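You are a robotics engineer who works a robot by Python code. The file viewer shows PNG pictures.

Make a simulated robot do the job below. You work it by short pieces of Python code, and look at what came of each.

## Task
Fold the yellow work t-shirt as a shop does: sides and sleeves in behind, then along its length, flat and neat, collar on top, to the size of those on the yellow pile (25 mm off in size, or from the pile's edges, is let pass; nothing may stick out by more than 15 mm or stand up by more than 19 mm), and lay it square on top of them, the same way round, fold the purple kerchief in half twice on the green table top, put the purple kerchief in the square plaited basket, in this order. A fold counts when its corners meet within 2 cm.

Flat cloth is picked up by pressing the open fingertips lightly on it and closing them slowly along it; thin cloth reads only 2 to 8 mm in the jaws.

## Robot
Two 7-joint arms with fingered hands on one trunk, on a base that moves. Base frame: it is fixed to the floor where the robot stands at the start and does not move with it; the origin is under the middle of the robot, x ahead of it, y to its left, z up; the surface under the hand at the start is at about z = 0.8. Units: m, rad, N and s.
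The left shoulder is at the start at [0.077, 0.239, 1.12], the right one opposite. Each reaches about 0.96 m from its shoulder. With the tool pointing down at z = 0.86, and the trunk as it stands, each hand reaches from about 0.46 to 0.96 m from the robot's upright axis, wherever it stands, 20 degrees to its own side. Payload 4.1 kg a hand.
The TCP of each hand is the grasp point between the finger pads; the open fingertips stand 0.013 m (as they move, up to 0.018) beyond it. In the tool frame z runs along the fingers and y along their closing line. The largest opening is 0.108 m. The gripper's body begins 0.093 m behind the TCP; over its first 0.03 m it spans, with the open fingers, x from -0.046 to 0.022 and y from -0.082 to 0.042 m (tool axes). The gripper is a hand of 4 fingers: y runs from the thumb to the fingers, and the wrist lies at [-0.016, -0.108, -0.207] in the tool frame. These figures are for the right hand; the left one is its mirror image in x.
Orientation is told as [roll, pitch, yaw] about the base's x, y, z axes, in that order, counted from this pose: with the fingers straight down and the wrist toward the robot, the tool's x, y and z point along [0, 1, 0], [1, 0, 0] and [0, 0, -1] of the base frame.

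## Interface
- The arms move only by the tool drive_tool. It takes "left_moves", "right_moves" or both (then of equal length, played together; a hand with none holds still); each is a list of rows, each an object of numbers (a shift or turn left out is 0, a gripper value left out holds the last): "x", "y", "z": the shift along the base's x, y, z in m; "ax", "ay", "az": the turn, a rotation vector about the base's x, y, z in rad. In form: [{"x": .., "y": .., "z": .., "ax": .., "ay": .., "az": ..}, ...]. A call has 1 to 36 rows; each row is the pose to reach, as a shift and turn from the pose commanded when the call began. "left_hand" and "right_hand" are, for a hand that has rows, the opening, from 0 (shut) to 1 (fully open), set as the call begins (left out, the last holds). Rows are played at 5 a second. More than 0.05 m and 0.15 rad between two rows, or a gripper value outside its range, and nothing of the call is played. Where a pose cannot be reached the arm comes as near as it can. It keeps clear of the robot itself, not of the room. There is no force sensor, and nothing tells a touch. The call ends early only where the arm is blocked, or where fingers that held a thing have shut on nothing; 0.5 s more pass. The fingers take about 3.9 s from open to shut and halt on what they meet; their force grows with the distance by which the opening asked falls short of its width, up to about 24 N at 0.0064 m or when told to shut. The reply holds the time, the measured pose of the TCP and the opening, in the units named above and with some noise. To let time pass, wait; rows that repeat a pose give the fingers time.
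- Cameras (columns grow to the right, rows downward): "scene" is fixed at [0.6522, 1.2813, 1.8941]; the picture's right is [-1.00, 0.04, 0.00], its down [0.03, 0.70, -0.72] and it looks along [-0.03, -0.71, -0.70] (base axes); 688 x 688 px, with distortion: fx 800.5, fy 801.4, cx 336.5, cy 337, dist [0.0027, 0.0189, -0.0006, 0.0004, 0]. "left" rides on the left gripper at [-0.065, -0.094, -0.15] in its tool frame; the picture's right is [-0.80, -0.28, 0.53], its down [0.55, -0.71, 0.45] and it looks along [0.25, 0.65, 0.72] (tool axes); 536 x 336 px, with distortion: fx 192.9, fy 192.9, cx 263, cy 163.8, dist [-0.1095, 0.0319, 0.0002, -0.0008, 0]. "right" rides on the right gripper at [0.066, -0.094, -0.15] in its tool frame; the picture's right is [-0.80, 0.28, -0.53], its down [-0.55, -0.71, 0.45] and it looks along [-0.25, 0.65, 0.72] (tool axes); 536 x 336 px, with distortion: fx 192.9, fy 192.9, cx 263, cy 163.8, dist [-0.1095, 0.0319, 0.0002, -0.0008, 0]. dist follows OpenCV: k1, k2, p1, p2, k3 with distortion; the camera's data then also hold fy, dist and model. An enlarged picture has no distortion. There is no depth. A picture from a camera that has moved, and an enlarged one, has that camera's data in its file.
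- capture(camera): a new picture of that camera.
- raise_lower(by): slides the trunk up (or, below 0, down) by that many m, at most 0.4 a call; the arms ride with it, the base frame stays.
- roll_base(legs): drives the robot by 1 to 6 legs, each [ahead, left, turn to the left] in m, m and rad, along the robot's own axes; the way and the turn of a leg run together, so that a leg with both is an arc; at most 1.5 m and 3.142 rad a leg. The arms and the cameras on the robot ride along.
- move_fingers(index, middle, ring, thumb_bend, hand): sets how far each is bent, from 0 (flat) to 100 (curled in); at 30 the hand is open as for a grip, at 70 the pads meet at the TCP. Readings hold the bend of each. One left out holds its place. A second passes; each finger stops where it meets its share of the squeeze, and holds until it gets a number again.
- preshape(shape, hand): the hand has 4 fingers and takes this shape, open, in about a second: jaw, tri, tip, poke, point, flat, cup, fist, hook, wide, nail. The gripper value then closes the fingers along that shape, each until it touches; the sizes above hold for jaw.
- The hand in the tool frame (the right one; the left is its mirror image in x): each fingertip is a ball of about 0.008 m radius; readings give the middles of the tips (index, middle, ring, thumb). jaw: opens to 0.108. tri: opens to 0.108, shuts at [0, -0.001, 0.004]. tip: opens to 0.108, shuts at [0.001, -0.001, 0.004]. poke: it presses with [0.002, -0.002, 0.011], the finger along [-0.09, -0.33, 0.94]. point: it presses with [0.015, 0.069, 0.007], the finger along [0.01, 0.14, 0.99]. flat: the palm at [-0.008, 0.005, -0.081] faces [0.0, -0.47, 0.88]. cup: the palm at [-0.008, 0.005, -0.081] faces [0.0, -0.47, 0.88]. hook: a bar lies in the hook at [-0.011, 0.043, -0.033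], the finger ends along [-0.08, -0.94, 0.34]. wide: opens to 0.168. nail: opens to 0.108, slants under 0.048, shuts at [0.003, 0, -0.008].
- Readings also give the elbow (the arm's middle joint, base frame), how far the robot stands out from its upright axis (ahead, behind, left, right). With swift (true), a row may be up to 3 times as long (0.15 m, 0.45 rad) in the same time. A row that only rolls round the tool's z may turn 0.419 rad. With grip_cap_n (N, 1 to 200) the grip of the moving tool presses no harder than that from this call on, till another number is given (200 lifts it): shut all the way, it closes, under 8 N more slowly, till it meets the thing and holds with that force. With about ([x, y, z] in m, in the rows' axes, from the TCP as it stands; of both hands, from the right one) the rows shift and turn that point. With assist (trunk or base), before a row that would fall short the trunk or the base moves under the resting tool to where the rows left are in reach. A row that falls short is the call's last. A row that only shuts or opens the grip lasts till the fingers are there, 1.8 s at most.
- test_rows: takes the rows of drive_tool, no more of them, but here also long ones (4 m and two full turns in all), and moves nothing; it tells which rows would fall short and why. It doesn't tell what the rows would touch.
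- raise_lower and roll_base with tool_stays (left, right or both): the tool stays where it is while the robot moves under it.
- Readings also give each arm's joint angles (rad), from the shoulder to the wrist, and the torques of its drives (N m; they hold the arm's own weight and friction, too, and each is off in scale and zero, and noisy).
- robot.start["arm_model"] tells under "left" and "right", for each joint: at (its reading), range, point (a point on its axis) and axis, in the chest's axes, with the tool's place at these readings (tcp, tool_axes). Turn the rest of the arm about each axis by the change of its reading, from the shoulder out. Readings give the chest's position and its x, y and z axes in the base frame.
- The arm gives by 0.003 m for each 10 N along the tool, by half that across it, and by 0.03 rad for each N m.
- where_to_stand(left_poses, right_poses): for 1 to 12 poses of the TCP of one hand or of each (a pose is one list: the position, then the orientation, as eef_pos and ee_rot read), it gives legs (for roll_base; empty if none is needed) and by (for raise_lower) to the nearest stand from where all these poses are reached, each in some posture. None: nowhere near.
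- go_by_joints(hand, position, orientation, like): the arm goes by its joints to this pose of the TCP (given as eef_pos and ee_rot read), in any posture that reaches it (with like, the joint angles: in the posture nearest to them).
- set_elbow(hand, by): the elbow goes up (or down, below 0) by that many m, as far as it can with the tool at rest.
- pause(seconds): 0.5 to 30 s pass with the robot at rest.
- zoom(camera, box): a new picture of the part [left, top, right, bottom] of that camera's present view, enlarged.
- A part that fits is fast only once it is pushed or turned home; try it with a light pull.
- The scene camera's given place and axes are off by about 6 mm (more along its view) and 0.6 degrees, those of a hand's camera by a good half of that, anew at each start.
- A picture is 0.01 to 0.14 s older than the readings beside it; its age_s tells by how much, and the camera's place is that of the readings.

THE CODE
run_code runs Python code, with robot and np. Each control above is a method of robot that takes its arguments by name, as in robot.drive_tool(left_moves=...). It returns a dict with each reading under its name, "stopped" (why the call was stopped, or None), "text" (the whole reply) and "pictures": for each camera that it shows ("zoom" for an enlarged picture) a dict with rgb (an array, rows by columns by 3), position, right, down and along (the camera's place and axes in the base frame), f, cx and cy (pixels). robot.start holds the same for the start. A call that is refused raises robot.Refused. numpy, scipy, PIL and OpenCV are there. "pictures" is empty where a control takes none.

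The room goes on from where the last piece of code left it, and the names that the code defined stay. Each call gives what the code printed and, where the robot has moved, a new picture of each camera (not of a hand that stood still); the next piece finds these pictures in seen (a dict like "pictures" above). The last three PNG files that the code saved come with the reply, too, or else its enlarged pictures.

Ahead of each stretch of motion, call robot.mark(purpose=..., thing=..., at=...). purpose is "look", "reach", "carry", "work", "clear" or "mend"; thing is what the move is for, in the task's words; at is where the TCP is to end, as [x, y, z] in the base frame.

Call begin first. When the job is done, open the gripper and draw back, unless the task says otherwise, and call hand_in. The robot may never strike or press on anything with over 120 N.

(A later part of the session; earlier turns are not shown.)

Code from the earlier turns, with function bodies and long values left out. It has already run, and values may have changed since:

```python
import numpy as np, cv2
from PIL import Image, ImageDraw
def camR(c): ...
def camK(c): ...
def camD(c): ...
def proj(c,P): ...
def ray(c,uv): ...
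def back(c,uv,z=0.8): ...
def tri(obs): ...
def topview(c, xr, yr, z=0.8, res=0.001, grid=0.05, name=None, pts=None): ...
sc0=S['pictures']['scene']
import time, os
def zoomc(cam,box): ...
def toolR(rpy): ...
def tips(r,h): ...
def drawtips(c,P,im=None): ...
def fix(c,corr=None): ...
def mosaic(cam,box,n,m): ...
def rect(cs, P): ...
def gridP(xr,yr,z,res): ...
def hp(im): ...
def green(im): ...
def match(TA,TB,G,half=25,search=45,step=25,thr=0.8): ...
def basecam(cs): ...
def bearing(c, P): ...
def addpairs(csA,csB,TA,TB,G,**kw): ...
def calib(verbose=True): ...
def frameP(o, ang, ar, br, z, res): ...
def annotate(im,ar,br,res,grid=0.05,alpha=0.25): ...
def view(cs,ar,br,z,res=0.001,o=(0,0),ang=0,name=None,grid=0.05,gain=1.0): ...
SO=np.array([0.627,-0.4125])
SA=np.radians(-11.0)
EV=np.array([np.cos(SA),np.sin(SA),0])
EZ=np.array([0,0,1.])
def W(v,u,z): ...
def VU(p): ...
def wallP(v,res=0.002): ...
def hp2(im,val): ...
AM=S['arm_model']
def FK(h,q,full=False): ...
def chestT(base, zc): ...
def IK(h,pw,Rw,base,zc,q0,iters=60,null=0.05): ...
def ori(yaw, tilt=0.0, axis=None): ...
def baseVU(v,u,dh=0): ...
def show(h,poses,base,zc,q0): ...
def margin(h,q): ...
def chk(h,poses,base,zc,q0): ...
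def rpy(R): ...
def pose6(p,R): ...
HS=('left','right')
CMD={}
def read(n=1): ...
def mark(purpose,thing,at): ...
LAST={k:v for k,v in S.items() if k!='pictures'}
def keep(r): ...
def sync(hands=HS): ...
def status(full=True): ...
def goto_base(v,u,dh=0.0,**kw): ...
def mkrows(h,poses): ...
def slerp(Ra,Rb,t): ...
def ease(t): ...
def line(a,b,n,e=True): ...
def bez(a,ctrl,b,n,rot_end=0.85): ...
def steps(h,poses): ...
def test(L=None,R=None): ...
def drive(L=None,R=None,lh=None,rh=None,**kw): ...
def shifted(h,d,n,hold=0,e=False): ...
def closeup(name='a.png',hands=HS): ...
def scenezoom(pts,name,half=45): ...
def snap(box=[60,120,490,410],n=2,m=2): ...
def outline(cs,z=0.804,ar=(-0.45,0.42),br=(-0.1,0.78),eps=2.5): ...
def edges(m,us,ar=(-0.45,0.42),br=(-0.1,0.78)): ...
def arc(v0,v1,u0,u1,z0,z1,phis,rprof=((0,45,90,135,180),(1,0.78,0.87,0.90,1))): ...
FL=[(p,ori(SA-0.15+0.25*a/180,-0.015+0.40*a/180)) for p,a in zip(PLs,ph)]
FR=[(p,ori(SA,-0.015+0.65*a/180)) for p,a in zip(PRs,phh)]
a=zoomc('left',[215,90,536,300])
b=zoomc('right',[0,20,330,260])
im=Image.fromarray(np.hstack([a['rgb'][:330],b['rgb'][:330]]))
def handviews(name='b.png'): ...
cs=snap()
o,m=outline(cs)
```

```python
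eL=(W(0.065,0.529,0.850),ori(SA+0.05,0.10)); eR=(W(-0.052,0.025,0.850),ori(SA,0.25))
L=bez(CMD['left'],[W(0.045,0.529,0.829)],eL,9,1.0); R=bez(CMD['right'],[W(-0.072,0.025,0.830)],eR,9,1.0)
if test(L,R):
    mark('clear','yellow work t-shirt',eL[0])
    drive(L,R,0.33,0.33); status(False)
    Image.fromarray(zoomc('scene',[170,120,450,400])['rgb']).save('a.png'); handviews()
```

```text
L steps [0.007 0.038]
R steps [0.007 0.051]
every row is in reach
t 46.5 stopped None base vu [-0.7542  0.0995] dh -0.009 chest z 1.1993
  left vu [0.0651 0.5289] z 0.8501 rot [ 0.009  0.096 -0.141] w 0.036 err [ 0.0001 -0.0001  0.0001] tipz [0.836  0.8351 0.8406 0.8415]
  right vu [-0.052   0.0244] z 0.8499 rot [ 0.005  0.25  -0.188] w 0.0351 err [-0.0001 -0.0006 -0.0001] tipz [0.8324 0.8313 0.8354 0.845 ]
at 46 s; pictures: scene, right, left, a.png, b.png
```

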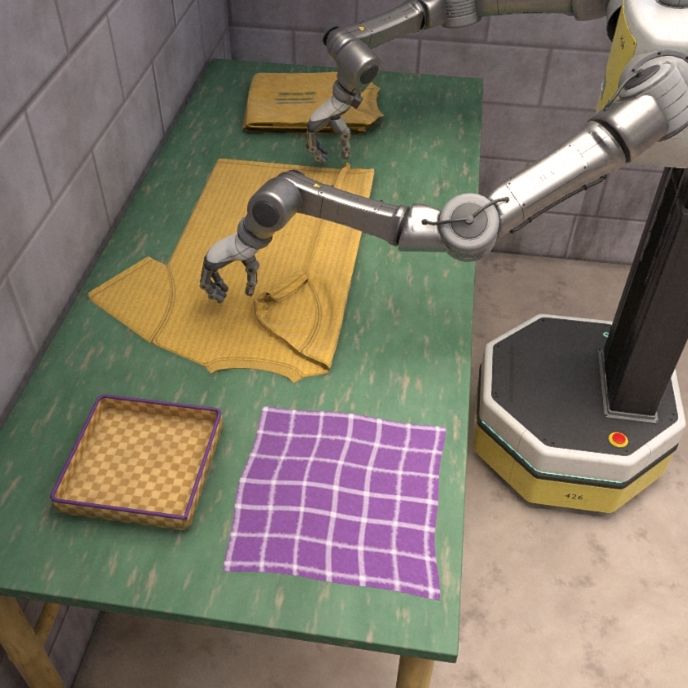

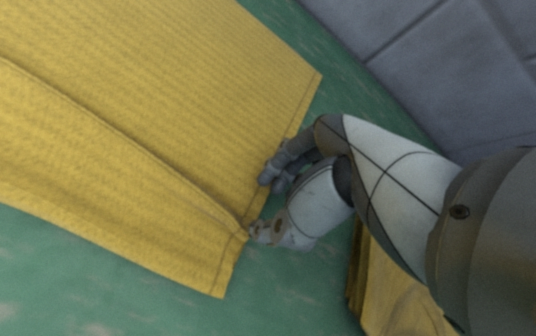

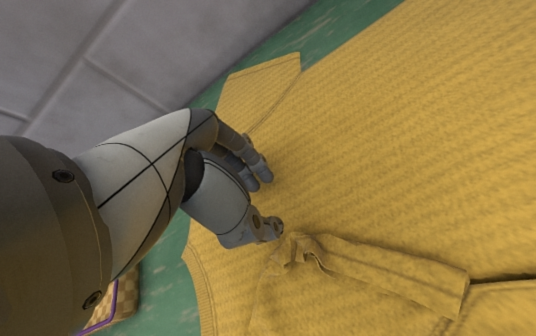

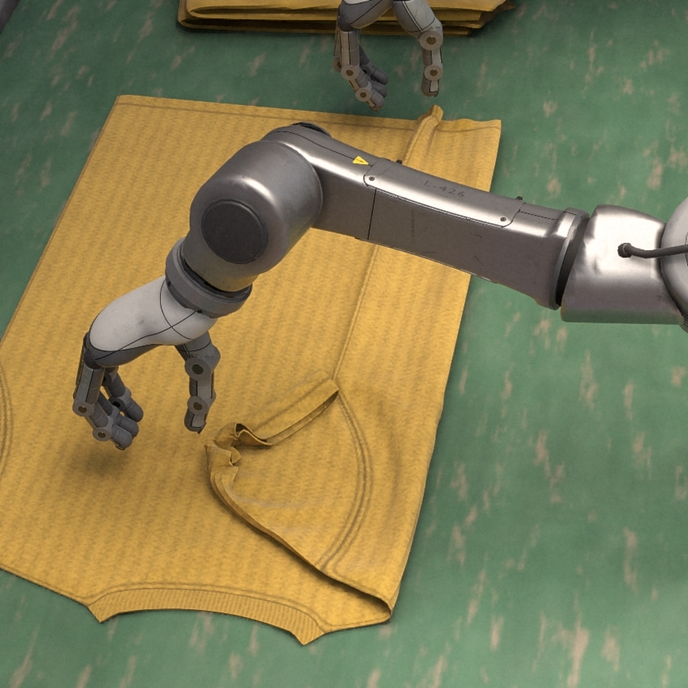

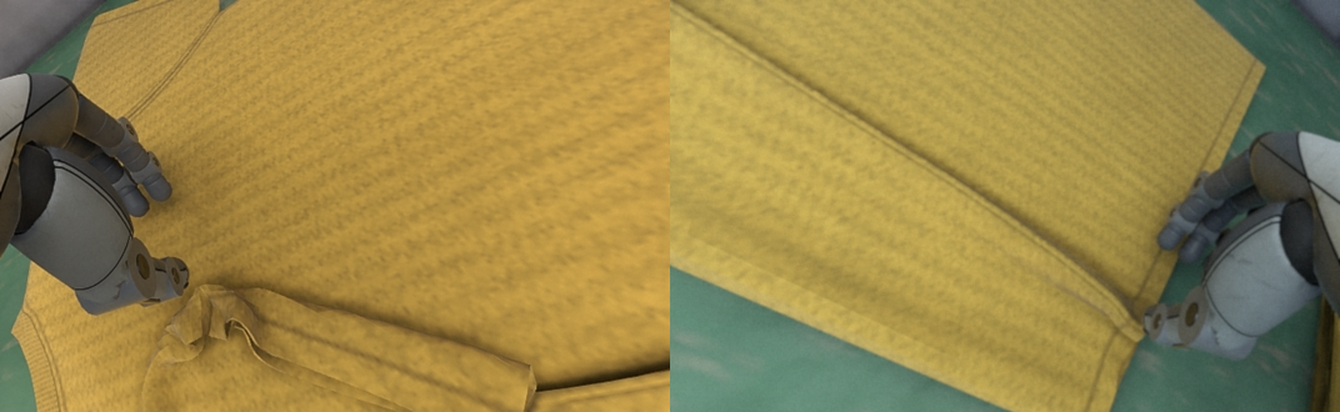

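```python
def boxfor(cam,pts,pad=4):
    c=fix(dict(robot.capture(camera=cam)['pictures'][cam],cam=cam)); uv=proj(c,pts); H,Wd=c['rgb'].shape[:2]
    return [max(0,uv[:,0].min()-pad),max(0,uv[:,1].min()-pad),min(Wd,uv[:,0].max()+pad),min(H,uv[:,1].max()+pad)]
def region(cam,ar,br,n=1,m=1,o=None,ang=None,zs=(0.80,0.84)):
    o=SO if o is None else o; ang=SA if ang is None else ang
    pts=np.concatenate([frameP(o,ang,(ar[0]-0.001,ar[1]),(br[0]-0.001,br[1]),z,min(ar[1]-ar[0],br[1]-br[0])/6).reshape(-1,3) for z in zs])
    c=fix(dict(robot.capture(camera=cam)['pictures'][cam],cam=cam)); q=(pts-c['position'])@camR(c).T
    pts=pts[(q[:,2]>0.02)&(np.hypot(q[:,0],q[:,1])<2.0*q[:,2])]
    return mosaic(cam,boxfor(cam,pts),n,m)
def sweep(A,B,ar,br,zs,res=0.001,o=None,ang=None,win=5):
    o=SO if o is None else o; ang=SA if ang is None else ang
    sc=[]
    for z in zs:
        P=frameP(o,ang,ar,br,z,res); F=[]
        for cs in (A,B):
            im,va=rect(cs,P); g=np.log(im[...,:2].astype(np.float32).mean(2)+5); g=cv2.GaussianBlur(g,(0,0),0.8)-cv2.GaussianBlur(g,(0,0),4); F.append(np.clip(g,-0.06,0.06)*va)
        bl=lambda x: cv2.GaussianBlur(x,(0,0),win)
        sc.append(bl(F[0]*F[1])/np.sqrt(bl(F[0]**2)*bl(F[1]**2)+1e-12))
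    sc=np.array(sc); return np.array(zs)[sc.argmax(0)],sc.max(0)
def hshow(Hm,C,ar,br,lo,hi,res=0.001,thr=0.5,scale=1):
    im=cv2.applyColorMap((np.clip((Hm-lo)/(hi-lo),0,1)*255).astype(np.uint8),cv2.COLORMAP_TURBO)[...,::-1].copy(); im[C<thr]=0
    im=cv2.resize(im,None,fx=scale,fy=scale,interpolation=cv2.INTER_NEAREST)
    return annotate(im,ar,br,res/scale)
def htable(Hm,C,ar,br,step=0.02,res=0.001,thr=0.5,ref=0.8):
    k=int(round(step/res)); print('      '+' '.join('%4d'%round((br[1]-(j+k/2)*res)*1000) for j in range(0,Hm.shape[1]-k+1,k)))
    for i in range(0,Hm.shape[0]-k+1,k):
        row=[]
        for j in range(0,Hm.shape[1]-k+1,k):
            h=Hm[i:i+k,j:j+k][C[i:i+k,j:j+k]>thr]; row.append('%4d'%round((np.median(h)-ref)*1000) if len(h)>k*k*0.15 else '   .')
        print('%5d '%round((ar[1]-(i+k/2)*res)*1000)+' '.join(row))
ar,br=(-0.16,0.08),(0.36,0.64)
A=region('left',ar,br,2,2); B=region('scene',ar,br)
Hm,C=sweep(A,B,ar,br,np.arange(0.798,0.83,0.001),win=4); htable(Hm,C,ar,br)
Image.fromarray(np.hstack([view(A,ar,br,0.812,0.0005,o=SO,ang=SA),view(B,ar,br,0.812,0.0005,o=SO,ang=SA)])).save('a.png')
scenezoom([W(0,0.51,0.81),W(-0.08,0.02,0.81)],'b.png',half=35)
a=zoomc('left',[260,210,370,290]); b=zoomc('right',[190,200,290,300]); Image.fromarray(np.hstack([a['rgb'][:330],b['rgb'][:330]])).save('c.png')
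```

```text
630  610  590  570  550  530  510  490  470  450  430  410  390  370
   70   10    0   16    .    3    3    3    3    3    3   -2    7    .    .
   50   18   20    0    9   18    3    3   27   18   14    2    .    .    2
   30    5    4    3   14   12   25   12   14    3    3    3    3    2    2
   10    4    4   11   14   20   19    .   26    3    3    3    3    2    2
  -10    4    5   13    9    9    8   12   15   17   -2    3    3    2    2
  -30    5   12   15    8    8    8    7    7   17   19    0    3    3    2
  -50    .    9    5    8    8    8    8    7    9   20   25   13   13    .
  -70    .    .    .    .    .    .    .    .   18   20   21   13    0    .
  -90    .    .    .    .    .    .    .    .    .    .    .    .    .    .
 -110    .    .    .    .    .    .    .    .    .    .    .    .    .    .
 -130    .    .    .    .    .    .    .    .    .    .    .    .    .    .
 -150    .    .    .    .    .    .    .    .    .    .    .    .    .    .
at 46 s; pictures: a.png, b.png, c.png
```

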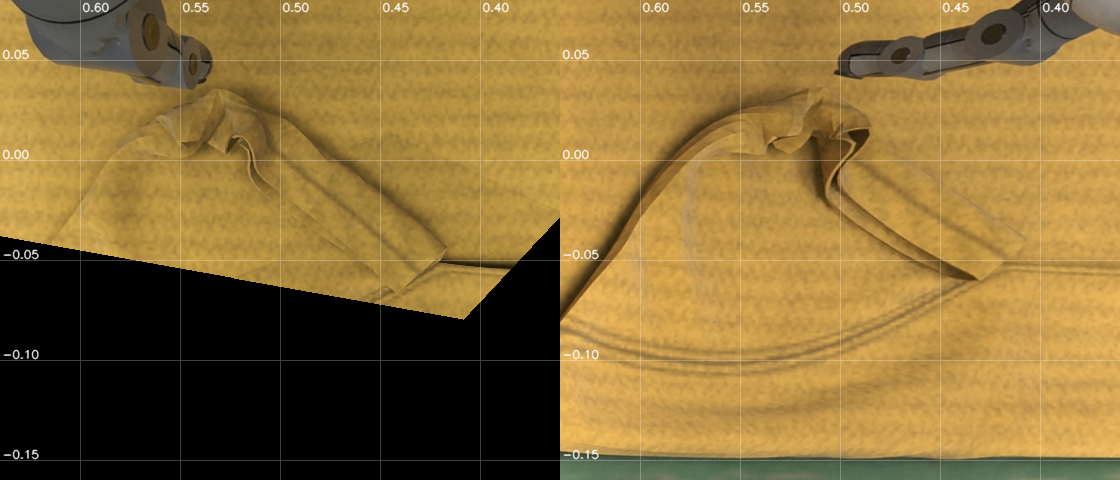

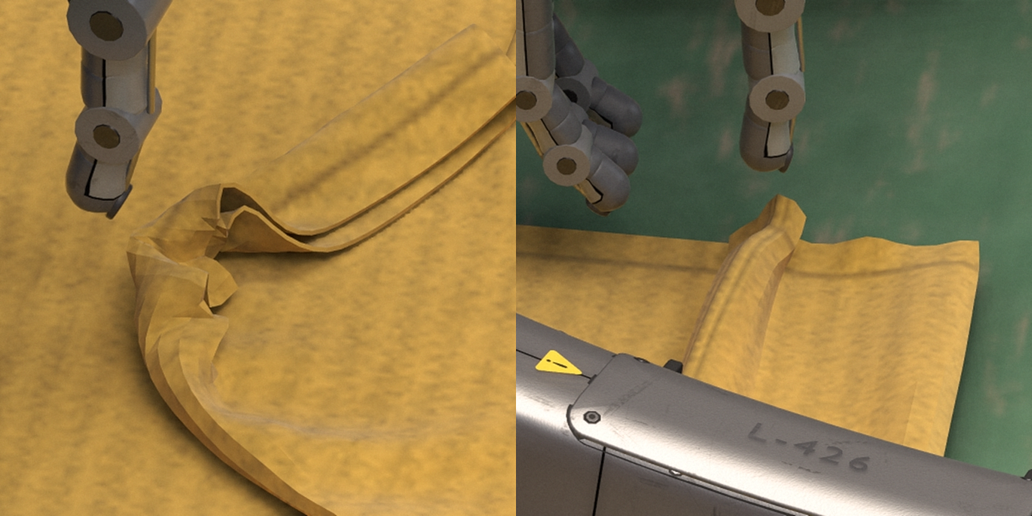

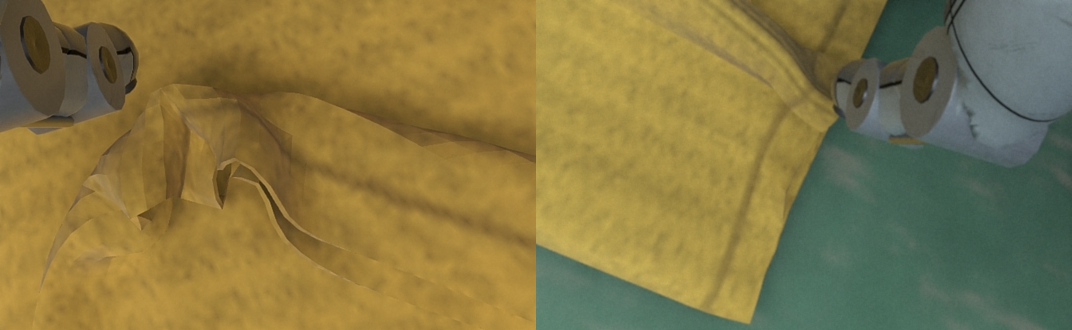

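```python
def thumbpose(h,thumb_vu,zb,dh,w,yaw):
    # pose with the thumb ball's underside at zb and the finger balls dh higher, opening w
    d=w+0.016; t=-np.arcsin((dh+0.001)/d); ax=np.array([-np.sin(yaw),np.cos(yaw),0]); R=ori(yaw,t,ax)
    tt=np.array([(0.002 if h=='left' else -0.002),-d/2,0.003])
    return (W(thumb_vu[0],thumb_vu[1],zb+0.008)-R@tt,R)
sL=thumbpose('left',(-0.070,0.507),0.8035,0.003,0.015,SA); sR=thumbpose('right',(-0.134,0.024),0.8035,0.003,0.013,SA)
L=bez(CMD['left'],[W(-0.03,0.51,0.862),sL[0]+0.035*EZ],sL,9); R=bez(CMD['right'],[W(-0.10,0.024,0.86),sR[0]+0.035*EZ],sR,9)
if test(L,R):
    mark('mend','yellow work t-shirt',sL[0])
    drive(L,R,0.015/0.108,0.013/0.108); status(False)
    closeup('a.png')
```

```text
L steps [0.024 0.037]
R steps [0.013 0.061]
every row is in reach
t 48.7 stopped None base vu [-0.7542  0.0995] dh -0.009 chest z 1.1991
  left vu [-0.0561  0.5045] z 0.8183 rot [ 0.    -0.134 -0.189] w 0.015 err [-0.0012 -0.0003  0.0018] tipz [0.8074 0.8085 0.8124 0.8056]
  right vu [-0.1213  0.026 ] z 0.8179 rot [ 0.007 -0.138 -0.192] w 0.0123 err [-0.0012  0.0003  0.0014] tipz [0.8072 0.8082 0.8128 0.8041]
at 49 s; pictures: scene, right, left, a.png
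```

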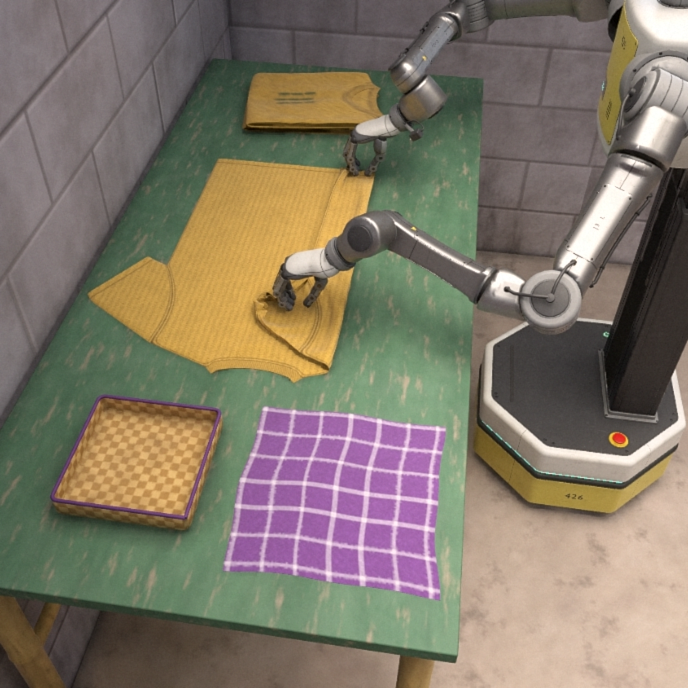

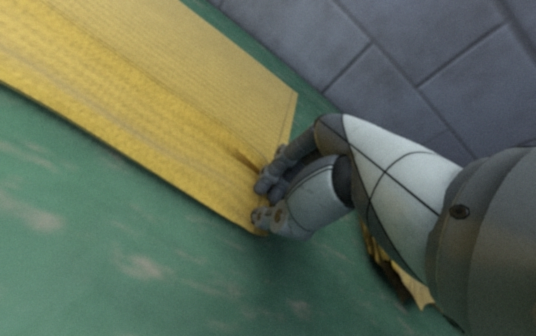

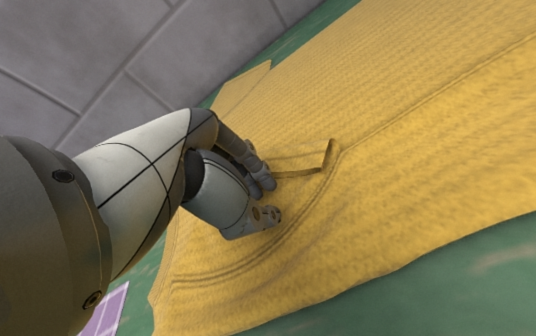

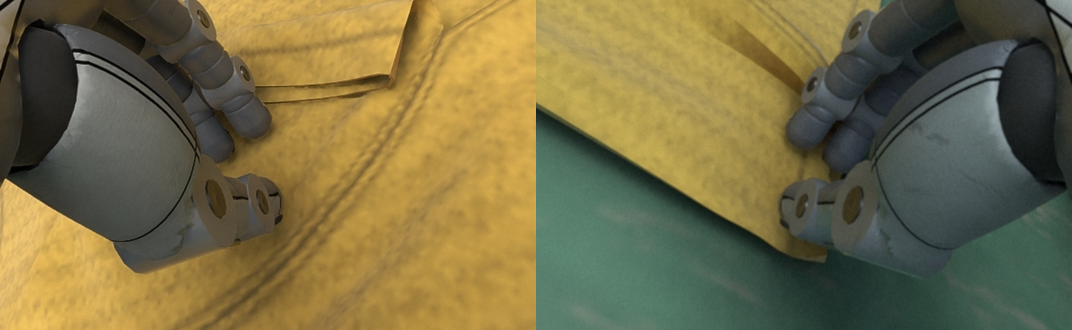

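```python
n=18
L=[thumbpose('left',(-0.070,0.507),0.8035,0.003,min(0.108,0.015+0.0277*0.2*(i+1)),SA) for i in range(n)]
R=[thumbpose('right',(-0.134,0.024),0.8035,0.003,min(0.088,0.013+0.0277*0.2*(i+1)),SA) for i in range(n)]
if test(L,R):
    mark('work','yellow work t-shirt',L[-1][0])
    drive(L,R,1.0,0.088/0.108); status(False)
    scenezoom([W(0,0.51,0.81),W(-0.08,0.02,0.81)],'b.png',half=55); handviews('a.png')
```

```text
L steps [0.003 0.02 ]
R steps [0.003 0.022]
every row is in reach
t 52.9 stopped None base vu [-0.7542  0.0995] dh -0.009 chest z 1.1989
  left vu [-0.0091  0.5048] z 0.8169 rot [ 0.    -0.038 -0.19 ] w 0.1044 err [-0.001   0.      0.0004] tipz [0.8076 0.8057 0.8106 0.8045]
  right vu [-0.0832  0.0253] z 0.8167 rot [ 0.004 -0.04  -0.19 ] w 0.0876 err [-0.0011 -0.0005  0.0002] tipz [0.8059 0.8064 0.8105 0.8044]
at 53 s; pictures: scene, right, left, b.png, a.png
```

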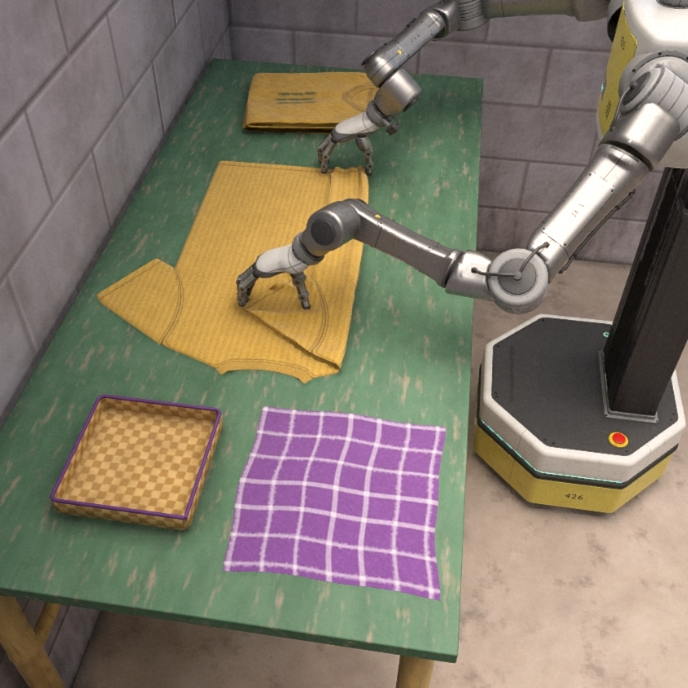

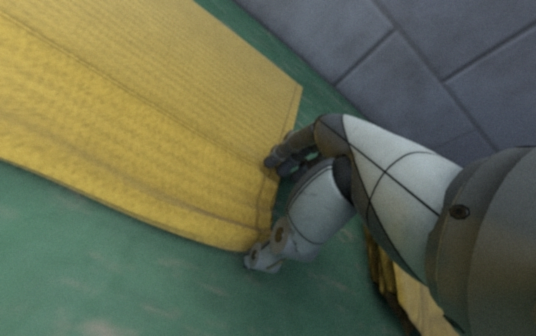

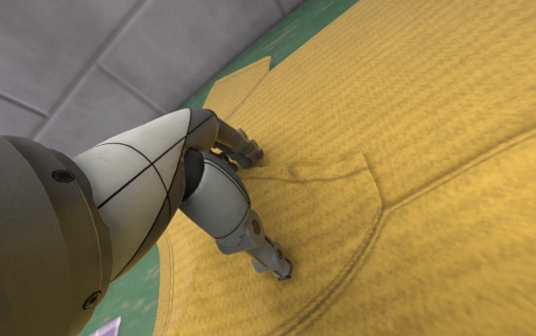

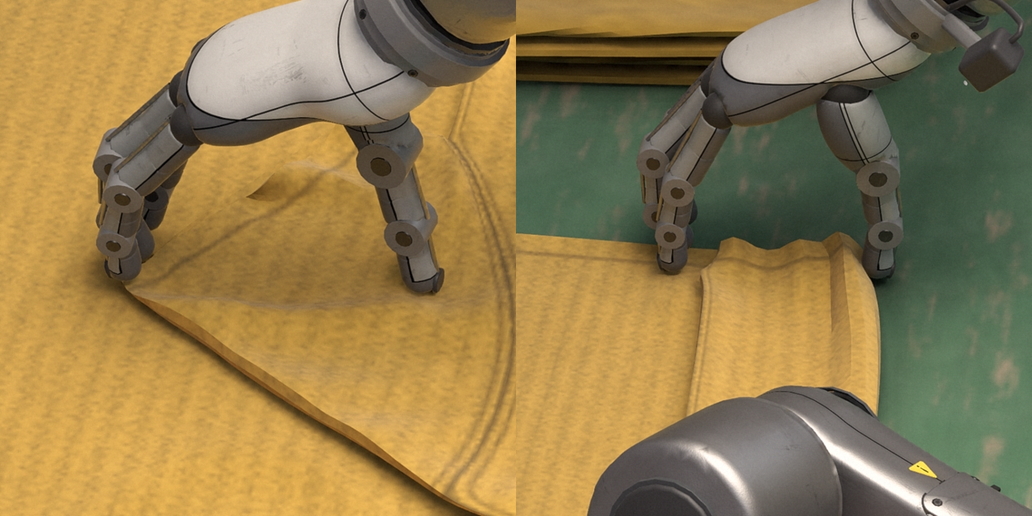

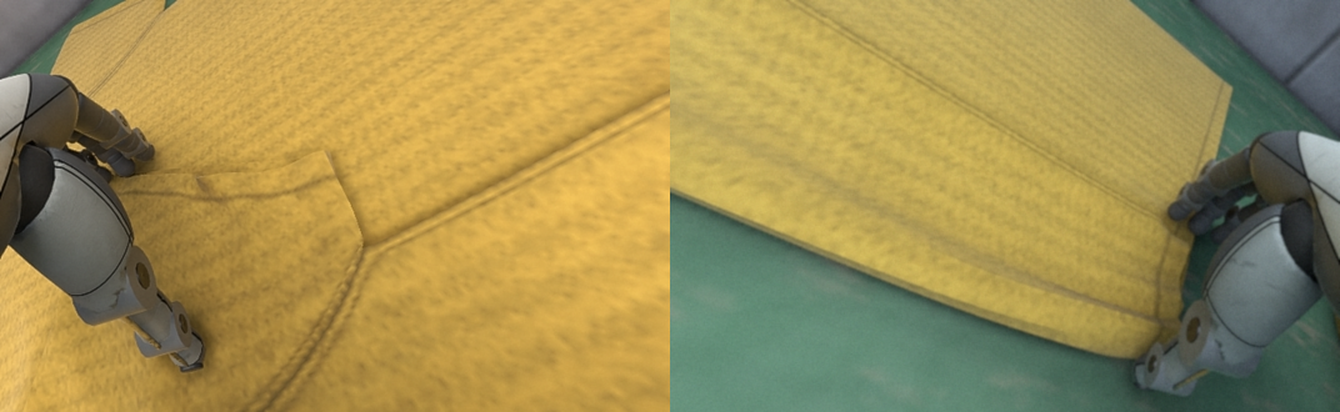

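```python
cs=snap(); o,m=outline(cs); edges(m,[0.02,0.05,0.1,0.15,0.2,0.3,0.35,0.45,0.5,0.55,0.6,0.65]); print(o)
view(cs,(-0.25,0.42),(-0.08,0.78),0.805,0.001,o=SO,ang=SA,name='a.png')
A=region('right',(-0.2,0.05),(-0.03,0.4),2,2)
view(A,(-0.2,0.05),(-0.03,0.45),0.806,0.0005,o=SO,ang=SA,name='b.png')
print(LAST['left_fingertips'],LAST['right_fingertips']); print(VU(tips(LAST,'left')),VU(tips(LAST,'right')))
```

```text
u 0.02 far 0.235 near -0.127 w 0.362
u 0.05 far 0.234 near -0.137 w 0.371
u 0.10 far 0.233 near -0.144 w 0.377
u 0.15 far 0.232 near -0.064 w 0.296
u 0.20 far 0.231 near -0.027 w 0.258
u 0.30 far 0.228 near -0.157 w 0.385
u 0.35 far 0.227 near -0.158 w 0.385
u 0.45 far 0.302 near -0.159 w 0.461
u 0.50 far 0.334 near -0.161 w 0.495
u 0.55 far 0.349 near -0.163 w 0.512
u 0.60 far 0.275 near -0.163 w 0.438
u 0.65 far 0.195 near -0.162 w 0.357
[[ 0.053  0.712]
 [ 0.042  0.702]
 [ 0.029  0.697]
 [-0.019  0.689]
 [-0.068  0.693]
 [-0.089  0.699]
 [-0.104  0.709]
 [-0.118  0.694]
 [-0.16   0.673]
 [-0.164  0.628]
 [-0.155  0.281]
 [-0.133  0.272]
 [-0.097  0.317]
 [-0.084  0.323]
 [-0.054  0.326]
 [-0.048  0.331]
 [-0.048  0.339]
 [-0.058  0.347]
 [-0.079  0.344]
 [-0.074  0.362]
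 [-0.065  0.373]
 [-0.052  0.378]
 [-0.044  0.397]
 [-0.054  0.418]
 [-0.054  0.441]
 [-0.06   0.456]
 [-0.069  0.464]
 [-0.068  0.483]
 [-0.077  0.5  ]
 [-0.074  0.513]
 [-0.068  0.514]
 [-0.063  0.51 ]
 [-0.05   0.486]
 [-0.042  0.456]
 [-0.028  0.438]
 [-0.027  0.426]
 [-0.02   0.415]
 [-0.022  0.412]
 [-0.     0.409]
 [ 0.023  0.429]
 [ 0.046  0.432]
 [ 0.054  0.465]
 [ 0.049  0.467]
 [ 0.052  0.494]
 [ 0.048  0.506]
 [ 0.055  0.526]
 [ 0.064  0.523]
 [ 0.074  0.505]
 [ 0.075  0.48 ]
 [ 0.088  0.451]
 [ 0.088  0.434]
 [ 0.081  0.428]
 [ 0.066  0.396]
 [ 0.061  0.367]
 [ 0.053  0.352]
 [ 0.042  0.34 ]
 [-0.002  0.312]
 [-0.003  0.287]
 [-0.011  0.269]
 [-0.02   0.264]
 [-0.023  0.256]
 [-0.022  0.217]
 [-0.036  0.182]
 [-0.061  0.151]
 [-0.101  0.124]
 [-0.126  0.12 ]
 [-0.148  0.136]
 [-0.136  0.044]
 [-0.123  0.012]
 [-0.123 -0.002]
 [-0.11  -0.016]
 [-0.101 -0.007]
 [-0.089 -0.007]
 [-0.077  0.004]
 [-0.055 -0.004]
 [-0.048  0.009]
 [-0.035  0.01 ]
 [-0.036  0.021]
 [-0.03   0.03 ]
 [-0.022  0.028]
 [-0.019  0.01 ]
 [ 0.223  0.014]
 [ 0.235  0.02 ]
 [ 0.225  0.43 ]
 [ 0.228  0.432]
 [ 0.273  0.408]
 [ 0.355  0.537]
 [ 0.35   0.549]
 [ 0.335  0.563]
 [ 0.192  0.652]
 [ 0.071  0.696]]
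[[-0.009, 0.0611, 0.0036], [0.0091, 0.0618, 0.0056], [0.0281, 0.0618, 0.0006], [0.0076, -0.061, 0.0021]] [[0.0087, 0.0518, 0.0049], [-0.0089, 0.0515, 0.0043], [-0.027, 0.0522, 0.0002], [-0.0062, -0.0516, 0.0022]]
[[ 0.0521  0.496 ]
 [ 0.0529  0.5141]
 [ 0.0526  0.5331]
 [-0.07    0.5123]] [[-0.0312  0.0341]
 [-0.0315  0.0165]
 [-0.0309 -0.0016]
 [-0.1346  0.019 ]]
at 53 s; pictures: a.png, b.png
```

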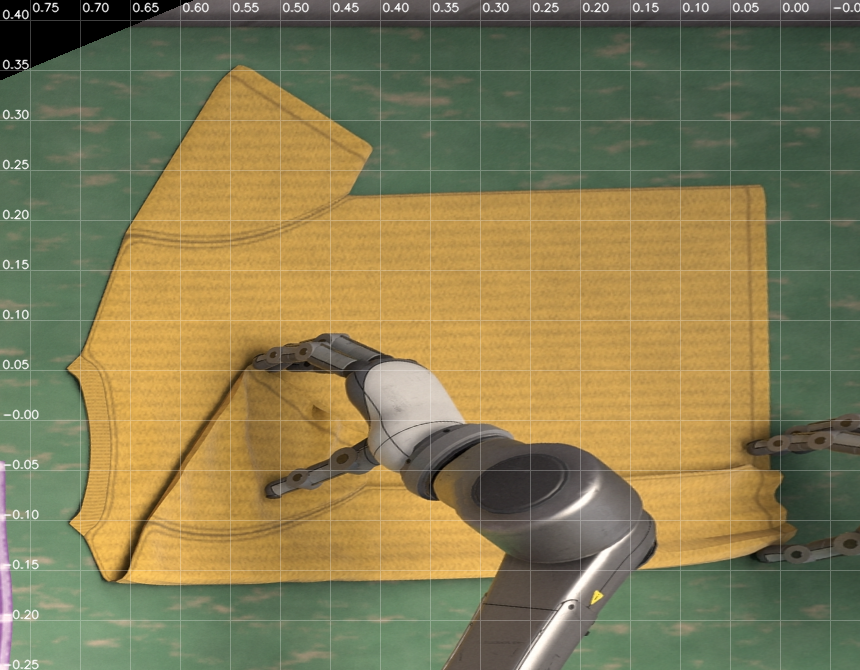

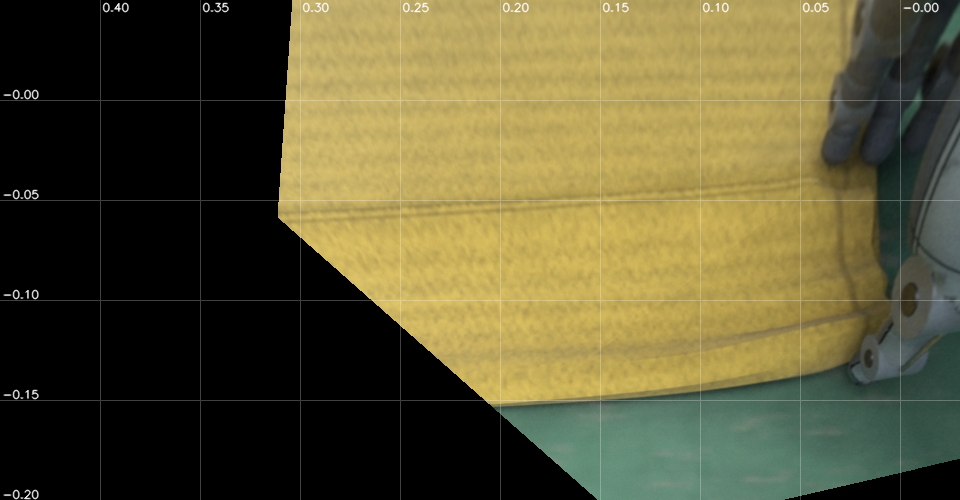

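```python
eL=(W(0.02,0.505,0.875),ori(SA)); eR=(W(-0.075,0.025,0.875),ori(SA))
L=bez(CMD['left'],[CMD['left'][0]+0.035*EZ],eL,5); R=bez(CMD['right'],[CMD['right'][0]+0.02*EZ-0.012*EV],eR,5)
if test(L,R):
    mark('clear','yellow work t-shirt',eL[0])
    drive(L,R); status(False)
    scenezoom([W(0,0.51,0.81),W(-0.08,0.04,0.81)],'b.png',half=50)
    cs=snap(); o,m=outline(cs); edges(m,[0.02,0.05,0.1,0.15,0.2,0.3,0.35,0.45,0.5,0.55,0.6,0.65])
```

```text
L steps [0.016 0.009]
R steps [0.016 0.011]
every row is in reach
t 54.3 stopped None base vu [-0.7542  0.0995] dh -0.009 chest z 1.1987
  left vu [0.0198 0.5044] z 0.8748 rot [ 0.    -0.005 -0.19 ] w 0.1044 err [-0.0003 -0.0005 -0.0002] tipz [0.8627 0.8635 0.8665 0.8644]
  right vu [-0.0754  0.0246] z 0.8749 rot [ 0.003 -0.002 -0.192] w 0.0876 err [-0.0004 -0.0004 -0.0001] tipz [0.8621 0.8627 0.8667 0.8646]
u 0.02 far 0.235 near -0.139 w 0.374
u 0.05 far 0.234 near -0.143 w 0.377
u 0.10 far 0.233 near 0.047 w 0.186
u 0.15 far 0.232 near 0.045 w 0.187
u 0.20 far 0.231 near -0.119 w 0.350
u 0.30 far 0.228 near -0.157 w 0.385
u 0.35 far 0.227 near -0.158 w 0.385
u 0.45 far 0.302 near -0.160 w 0.462
u 0.50 far 0.334 near -0.162 w 0.496
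u 0.55 far 0.349 near -0.163 w 0.512
u 0.60 far 0.276 near -0.163 w 0.439
u 0.65 far 0.195 near -0.162 w 0.357
at 54 s; pictures: scene, right, left, b.png
```

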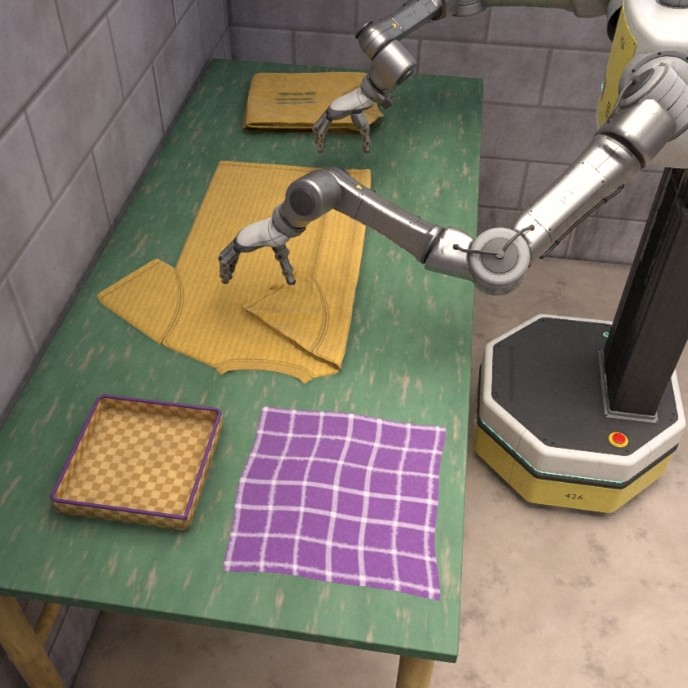

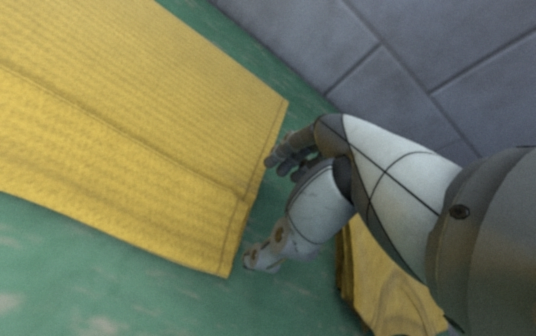

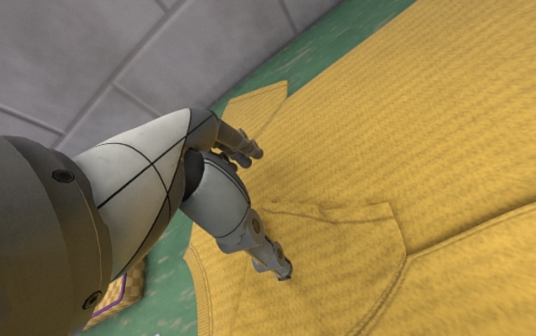

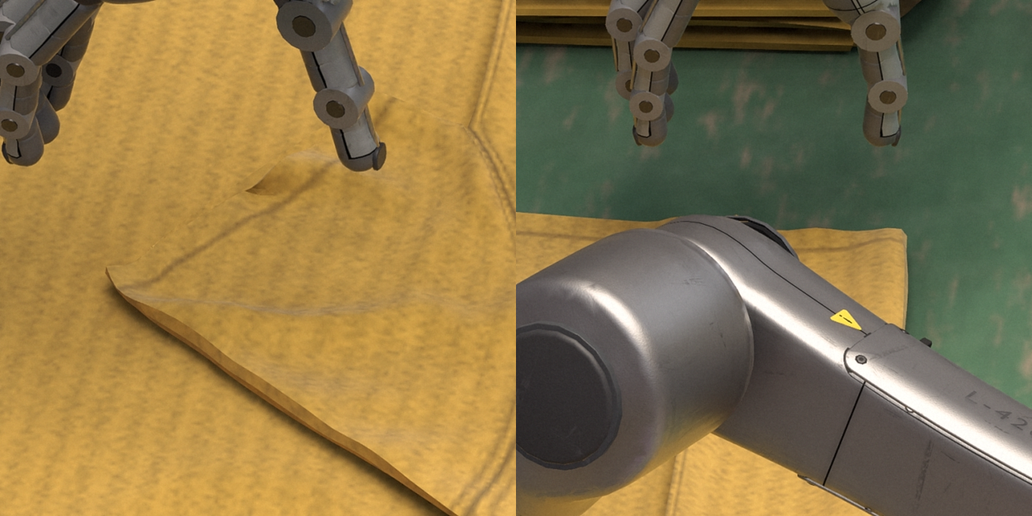

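```python
qL=np.array(LAST['left_joint angles']); qR=np.array(LAST['right_joint angles'])
PL=[(W(0.335,0.535,0.813),ori(SA+0.1)),(W(0.13,0.535,0.99),ori(SA,-0.15)),(W(-0.08,0.54,0.825),ori(SA-0.1,-0.3)),(W(-0.13,0.54,0.83),ori(SA-0.1,-0.15))]
PR=[(W(0.22,0.035,0.815),ori(SA)),(W(0.14,0.035,0.88),ori(SA,-0.15)),(W(0.06,0.035,0.825),ori(SA,-0.35)),(W(0.02,0.035,0.83),ori(SA,-0.2))]
for zc in (1.2,1.26):
  for bv in (-0.5,-0.53,-0.56):
    for bu in (0.05,0.12,0.2,0.28):
        b=baseVU(bv,bu); print(zc,bv,bu,chk('left',PL,b,zc,qL),'|',chk('right',PR,b,zc,qR))
```

```text
1.2 -0.5 0.05 m 0.44 e 0.000 ez 1.02 q4 0.71-2.34 | m 0.23 e 0.000 ez 1.19 q4 1.22-2.02
1.2 -0.5 0.12 m 0.47 e 0.000 ez 1.03 q4 0.92-2.40 | m 0.06 e 0.000 ez 1.19 q4 1.32-2.15
1.2 -0.5 0.2 m 0.66 e 0.009 ez 1.01 q4 1.03-2.48 | m 0.03 e 0.054 ez 1.18 q4 1.39-2.26
1.2 -0.5 0.28 m 0.53 e 0.065 ez 0.99 q4 1.07-2.48 | m 0.03 e 0.064 ez 1.08 q4 1.39-2.27
1.2 -0.53 0.05 m 0.46 e 0.015 ez 1.11 q4 0.43-2.09 | m 0.21 e 0.000 ez 1.18 q4 1.07-1.95
1.2 -0.53 0.12 m 0.60 e 0.000 ez 1.02 q4 0.61-2.36 | m 0.05 e 0.000 ez 1.18 q4 1.18-2.07
1.2 -0.53 0.2 m 0.67 e 0.000 ez 1.01 q4 0.79-2.47 | m 0.03 e 0.047 ez 1.18 q4 1.24-2.17
1.2 -0.53 0.28 m 0.55 e 0.039 ez 0.98 q4 0.85-2.48 | m 0.03 e 0.053 ez 1.09 q4 1.25-2.18
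1.2 -0.56 0.05 m 0.69 e 0.050 ez 1.10 q4 0.42-2.07 | m 0.20 e 0.000 ez 1.17 q4 0.91-1.87
1.2 -0.56 0.12 m 0.88 e 0.023 ez 1.11 q4 0.42-2.24 | m 0.05 e 0.000 ez 1.18 q4 1.02-1.99
1.2 -0.56 0.2 m 0.83 e 0.000 ez 1.07 q4 0.36-2.42 | m 0.03 e 0.038 ez 1.18 q4 1.09-2.08
1.2 -0.56 0.28 m 0.61 e 0.010 ez 0.98 q4 0.48-2.48 | m 0.03 e 0.042 ez 1.11 q4 1.09-2.09
1.26 -0.5 0.05 m 0.49 e 0.001 ez 1.12 q4 0.36-2.07 | m 0.16 e 0.000 ez 1.21 q4 1.11-1.92
1.26 -0.5 0.12 m 0.55 e 0.000 ez 1.04 q4 0.71-2.28 | m 0.03 e 0.002 ez 1.21 q4 1.22-2.05
1.26 -0.5 0.2 m 0.71 e 0.000 ez 1.03 q4 0.86-2.36 | m 0.03 e 0.064 ez 1.21 q4 1.29-2.15
1.26 -0.5 0.28 m 0.57 e 0.000 ez 1.01 q4 0.91-2.43 | m 0.03 e 0.109 ez 1.09 q4 1.29-2.17
1.26 -0.53 0.05 m 0.67 e 0.043 ez 1.13 q4 0.44-1.99 | m 0.15 e 0.000 ez 1.20 q4 0.95-1.85
1.26 -0.53 0.12 m 0.95 e 0.010 ez 1.14 q4 0.47-2.14 | m 0.03 e 0.005 ez 1.21 q4 1.07-1.97
1.26 -0.53 0.2 m 0.74 e 0.000 ez 1.03 q4 0.53-2.33 | m 0.03 e 0.067 ez 1.21 q4 1.14-2.07
1.26 -0.53 0.28 m 0.61 e 0.000 ez 1.00 q4 0.62-2.39 | m 0.03 e 0.096 ez 1.10 q4 1.14-2.08
1.26 -0.56 0.05 m 0.81 e 0.082 ez 1.13 q4 0.51-1.97 | m 0.14 e 0.000 ez 1.19 q4 0.77-1.77
1.26 -0.56 0.12 m 0.96 e 0.054 ez 1.14 q4 0.48-2.12 | m 0.03 e 0.007 ez 1.20 q4 0.89-1.89
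1.26 -0.56 0.2 m 0.85 e 0.030 ez 1.14 q4 0.44-2.26 | m 0.03 e 0.064 ez 1.20 q4 0.97-1.98
1.26 -0.56 0.28 m 0.71 e 0.019 ez 1.10 q4 0.43-2.34 | m 0.03 e 0.084 ez 1.11 q4 0.97-1.99
at 54 s; pictures: none, as the robot has not moved
```

```python
def rodr(a,t):
    K=np.array([[0,-a[2],a[1]],[a[2],0,-a[0]],[-a[1],a[0],0]]); return np.eye(3)+np.sin(t)*K+(1-np.cos(t))*(K@K)
_AM={h:dict(ax=np.array(AM[h]['axis'])/np.linalg.norm(AM[h]['axis'],axis=1,keepdims=True),pt=np.array(AM[h]['point']),at=np.array(AM[h]['at']),tcp=np.array(AM[h]['tcp']),R=np.array(AM[h]['tool_axes']).T,rg=np.array(AM[h]['range'])) for h in HS}
def FK(h,q,full=False):
    m=_AM[h]; R=np.eye(3); t=np.zeros(3); pts=np.zeros((7,3));axs=np.zeros((7,3))
    for i in range(7):
        a=m['ax'][i]; p0=m['pt'][i]; pts[i]=R@p0+t; axs[i]=R@a
        Ri=rodr(a,q[i]-m['at'][i]); t=t+R@(p0-Ri@p0); R=R@Ri
    p=R@m['tcp']+t; Rt=R@m['R']
    return (p,Rt,pts,axs) if full else (p,Rt)
def segd(a,b,c,d):
    t=np.linspace(0,1,9)[:,None]; A=a+(b-a)*t; B=c+(d-c)*t
    return np.sqrt(((A[:,None]-B[None])**2).sum(2).min())
def both(PL,PR,base,zc,q0L,q0R,iters=30):
    q={'left':q0L,'right':q0R}; mg={h:9 for h in HS}; em={h:0 for h in HS}; q4={h:[] for h in HS}; dmin=9; dch=9; ez=9; umin=9
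    cp,cR=chestT(base,zc)
    for k,(a,b) in enumerate(zip(PL,PR)):
        seg={}
        for h,(p,R) in (('left',a),('right',b)):
            q[h],e,pts=IK(h,p,R,base,zc,q[h],iters=60 if k==0 else iters); m=margin(h,q[h]); m[3]=9; mg[h]=min(mg[h],m.min()); em[h]=max(em[h],e); q4[h].append(q[h][3]); ez=min(ez,pts[3][2]); umin=min(umin,VU(pts[3])[1])
            seg[h]=[(pts[2],pts[3]),(pts[3],pts[5]),(pts[5],p+R@np.array([0,0,-0.08]))]
            for s in seg[h][1:]: dch=min(dch,segd(*s,cp+cR@np.array([0.03,0.07,-0.1]),cp+cR@np.array([0.03,-0.07,-0.1])))
        dmin=min(dmin,min(segd(*s,*t) for s in seg['left'] for t in seg['right']))
    ok=max(em.values())<0.002
    return ok,' '.join('%s m %.2f e %.3f q4 %.2f-%.2f |'%(h[0],mg[h],em[h],min(q4[h]),max(q4[h])) for h in HS)+' arms %.2f chest %.2f ez %.2f elbow u %.2f'%(dmin,dch,ez,umin),q
def flipw(q): q=np.array(q); q[4]+=np.pi*(1 if q[4]<0 else -1); q[5]*=-1; q[6]+=np.pi*(1 if q[6]<0 else -1); return q
qRn=flipw(qR)
D=np.radians
def fold3(v,y0,y1): return [(W(v,0.02,0.815),ori(SA+D(y0))),(W(v,0.18,0.98),ori(SA+D(0.75*y0+.25*y1))),(W(v,0.34,1.1),ori(SA+D((y0+y1)/2))),(W(v,0.5,1.0),ori(SA+D(.25*y0+.75*y1))),(W(v,0.66,0.83),ori(SA+D(y1)))]
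t0=time.time()
for nm,A_,B_ in (('Lfar diag',fold3(0.09,-50,-50),fold3(-0.13,50,50)),('Lfar 90',fold3(0.09,-90,-60),fold3(-0.13,70,90)),('Rfar 90',fold3(-0.13,-90,-70),fold3(0.09,70,90))):
  for wn,qr in (('flipped',qR),('normal',qRn)):
    for bv,bu in ((-0.52,0.36),(-0.58,0.30),(-0.58,0.38),(-0.64,0.32)):
        ok,s,_=both(A_,B_,baseVU(bv,bu),1.2,qL,qr); print(nm,wn,bv,bu,ok,s)
print(time.time()-t0)
# side wall: where it meets the floor
c=fix(dict(sc0,cam='scene')); print(VU(back(c,[(480,250),(560,256),(600,259)],0.0)), VU(back(c,[(211,59),(483,79)],0.8)))
```

```text
Lfar diag flipped -0.52 0.36 False l m 0.21 e 0.000 q4 0.93-2.13 | r m 0.03 e 0.225 q4 1.49-2.44 | arms 0.21 chest 0.32 ez 1.08 elbow u -0.26
Lfar diag flipped -0.58 0.3 True l m 0.30 e 0.000 q4 0.90-1.90 | r m 0.21 e 0.000 q4 1.09-2.28 | arms 0.21 chest 0.37 ez 1.07 elbow u -0.25
Lfar diag flipped -0.58 0.38 False l m 0.08 e 0.045 q4 0.49-1.92 | r m 0.03 e 0.260 q4 1.42-2.24 | arms 0.21 chest 0.35 ez 1.08 elbow u -0.22
Lfar diag flipped -0.64 0.32 False l m 0.03 e 1.082 q4 0.06-0.16 | r m 0.03 e 0.197 q4 0.99-2.08 | arms 0.12 chest 0.32 ez 1.01 elbow u -0.27
Lfar diag normal -0.52 0.36 False l m 0.21 e 0.000 q4 0.93-2.13 | r m 0.37 e 0.204 q4 1.76-2.48 | arms 0.20 chest 0.32 ez 1.08 elbow u -0.26
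Lfar diag normal -0.58 0.3 False l m 0.30 e 0.000 q4 0.90-1.90 | r m 0.25 e 0.078 q4 1.43-2.48 | arms 0.21 chest 0.37 ez 1.07 elbow u -0.31
Lfar diag normal -0.58 0.38 False l m 0.08 e 0.045 q4 0.49-1.92 | r m 0.45 e 0.077 q4 1.70-2.48 | arms 0.21 chest 0.35 ez 1.07 elbow u -0.24
Lfar diag normal -0.64 0.32 False l m 0.03 e 1.082 q4 0.06-0.16 | r m 0.30 e 0.000 q4 1.35-2.44 | arms 0.10 chest 0.32 ez 1.01 elbow u -0.28
Lfar 90 flipped -0.52 0.36 False l m 0.04 e 0.006 q4 0.43-2.03 | r m 0.03 e 0.361 q4 1.33-2.26 | arms 0.21 chest 0.34 ez 1.02 elbow u -0.22
Lfar 90 flipped -0.58 0.3 False l m 0.03 e 1.247 q4 0.06-0.27 | r m 0.03 e 0.311 q4 0.89-2.10 | arms 0.07 chest 0.33 ez 1.05 elbow u -0.28
Lfar 90 flipped -0.58 0.38 False l m 0.03 e 1.181 q4 0.06-0.27 | r m 0.03 e 0.385 q4 1.22-2.05 | arms 0.07 chest 0.33 ez 1.01 elbow u -0.18
Lfar 90 flipped -0.64 0.32 False l m 0.22 e 0.078 q4 0.59-1.50 | r m 0.03 e 0.350 q4 0.69-1.89 | arms 0.19 chest 0.38 ez 1.02 elbow u -0.23
Lfar 90 normal -0.52 0.36 False l m 0.04 e 0.006 q4 0.43-2.03 | r m 0.44 e 0.117 q4 1.71-2.48 | arms 0.21 chest 0.34 ez 1.06 elbow u -0.26
Lfar 90 normal -0.58 0.3 False l m 0.03 e 1.247 q4 0.06-0.27 | r m 0.29 e 0.016 q4 1.34-2.48 | arms 0.06 chest 0.33 ez 1.05 elbow u -0.30
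Lfar 90 normal -0.58 0.38 False l m 0.03 e 1.181 q4 0.06-0.27 | r m 0.50 e 0.005 q4 1.63-2.48 | arms 0.04 chest 0.33 ez 1.06 elbow u -0.23
Lfar 90 normal -0.64 0.32 False l m 0.22 e 0.078 q4 0.59-1.50 | r m 0.32 e 0.000 q4 1.22-2.33 | arms 0.19 chest 0.38 ez 1.08 elbow u -0.27
Rfar 90 flipped -0.52 0.36 False l m 0.32 e 0.120 q4 1.55-2.48 | r m 0.03 e 0.473 q4 0.06-1.48 | arms 0.20 chest 0.35 ez 1.02 elbow u -0.14
Rfar 90 flipped -0.58 0.3 False l m 0.46 e 0.002 q4 1.61-2.48 | r m 0.03 e 0.478 q4 0.06-1.22 | arms 0.21 chest 0.35 ez 1.02 elbow u -0.15
Rfar 90 flipped -0.58 0.38 False l m 0.27 e 0.019 q4 1.32-2.48 | r m 0.03 e 0.519 q4 0.06-1.16 | arms 0.18 chest 0.35 ez 1.06 elbow u -0.07
Rfar 90 flipped -0.64 0.32 False l m 0.40 e 0.000 q4 1.35-2.31 | r m 0.03 e 0.575 q4 0.06-0.82 | arms 0.15 chest 0.35 ez 1.05 elbow u -0.05
Rfar 90 normal -0.52 0.36 False l m 0.32 e 0.120 q4 1.55-2.48 | r m 0.28 e 0.000 q4 0.86-1.96 | arms 0.21 chest 0.36 ez 1.03 elbow u -0.20
Rfar 90 normal -0.58 0.3 False l m 0.46 e 0.002 q4 1.61-2.48 | r m 0.03 e 0.083 q4 0.19-1.73 | arms 0.22 chest 0.34 ez 1.02 elbow u -0.21
Rfar 90 normal -0.58 0.38 False l m 0.27 e 0.019 q4 1.32-2.48 | r m 0.14 e 0.016 q4 0.42-1.70 | arms 0.21 chest 0.37 ez 1.06 elbow u -0.14
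Rfar 90 normal -0.64 0.32 False l m 0.40 e 0.000 q4 1.35-2.31 | r m 0.06 e 0.108 q4 0.29-1.44 | arms 0.20 chest 0.35 ez 1.05 elbow u -0.14
1.7852113246917725
[[-0.4895 -0.7639]
 [-0.7861 -0.7744]
 [-0.9325 -0.7796]] [[ 0.4011 -0.5196]
 [-0.3992 -0.5229]]
at 54 s; pictures: none, as the robot has not moved
```

```python
mark('reach','yellow work t-shirt',W(0.335,0.54,0.815))
r=goto_base(-0.505,0.065); sync(); status()
A=region('left',(0.18,0.40),(0.38,0.62),1,1); B=region('right',(0.12,0.30),(-0.04,0.16),1,1)
a=view(A,(0.18,0.40),(0.38,0.62),0.8035,0.0004,o=SO,ang=SA,grid=0.02); b=view(B,(0.10,0.32),(-0.04,0.16),0.8035,0.0004,o=SO,ang=SA,grid=0.02)
Image.fromarray(np.hstack([a[:545],b[:545]])).save('a.png')
```

```text
leg [0.24939915551320427, -0.03338796313947657, 0.009013782280623772]
t 56.6 stopped None base vu [-0.5006  0.0643] dh -0.005 chest z 1.1988
  left vu [0.2684 0.4766] z 0.8766 rot [ 0.    -0.009 -0.181] w 0.1044 err [0. 0. 0.] tipz [0.8648 0.8655 0.8686 0.866 ]
     q [0.682, 0.775, -0.421, 1.426, 0.689, -1.194, 0.429] elbow [0.555, 0.145, 1.013] tq [21.32, 12.36, 6.96, 4.9, -1.19, 0.88, -0.02]
  right vu [ 0.1775 -0.0048] z 0.8764 rot [ 0.004 -0.003 -0.183] w 0.0876 err [0. 0. 0.] tipz [0.8637 0.8642 0.8682 0.866 ]
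     q [1.208, 0.71, -1.176, 1.587, -2.361, 1.25, -1.96] elbow [0.497, -0.718, 1.137] tq [24.24, 4.88, 10.1, 0.6, 0.18, -0.52, -0.31]
at 57 s; pictures: scene, right, left, a.png
```

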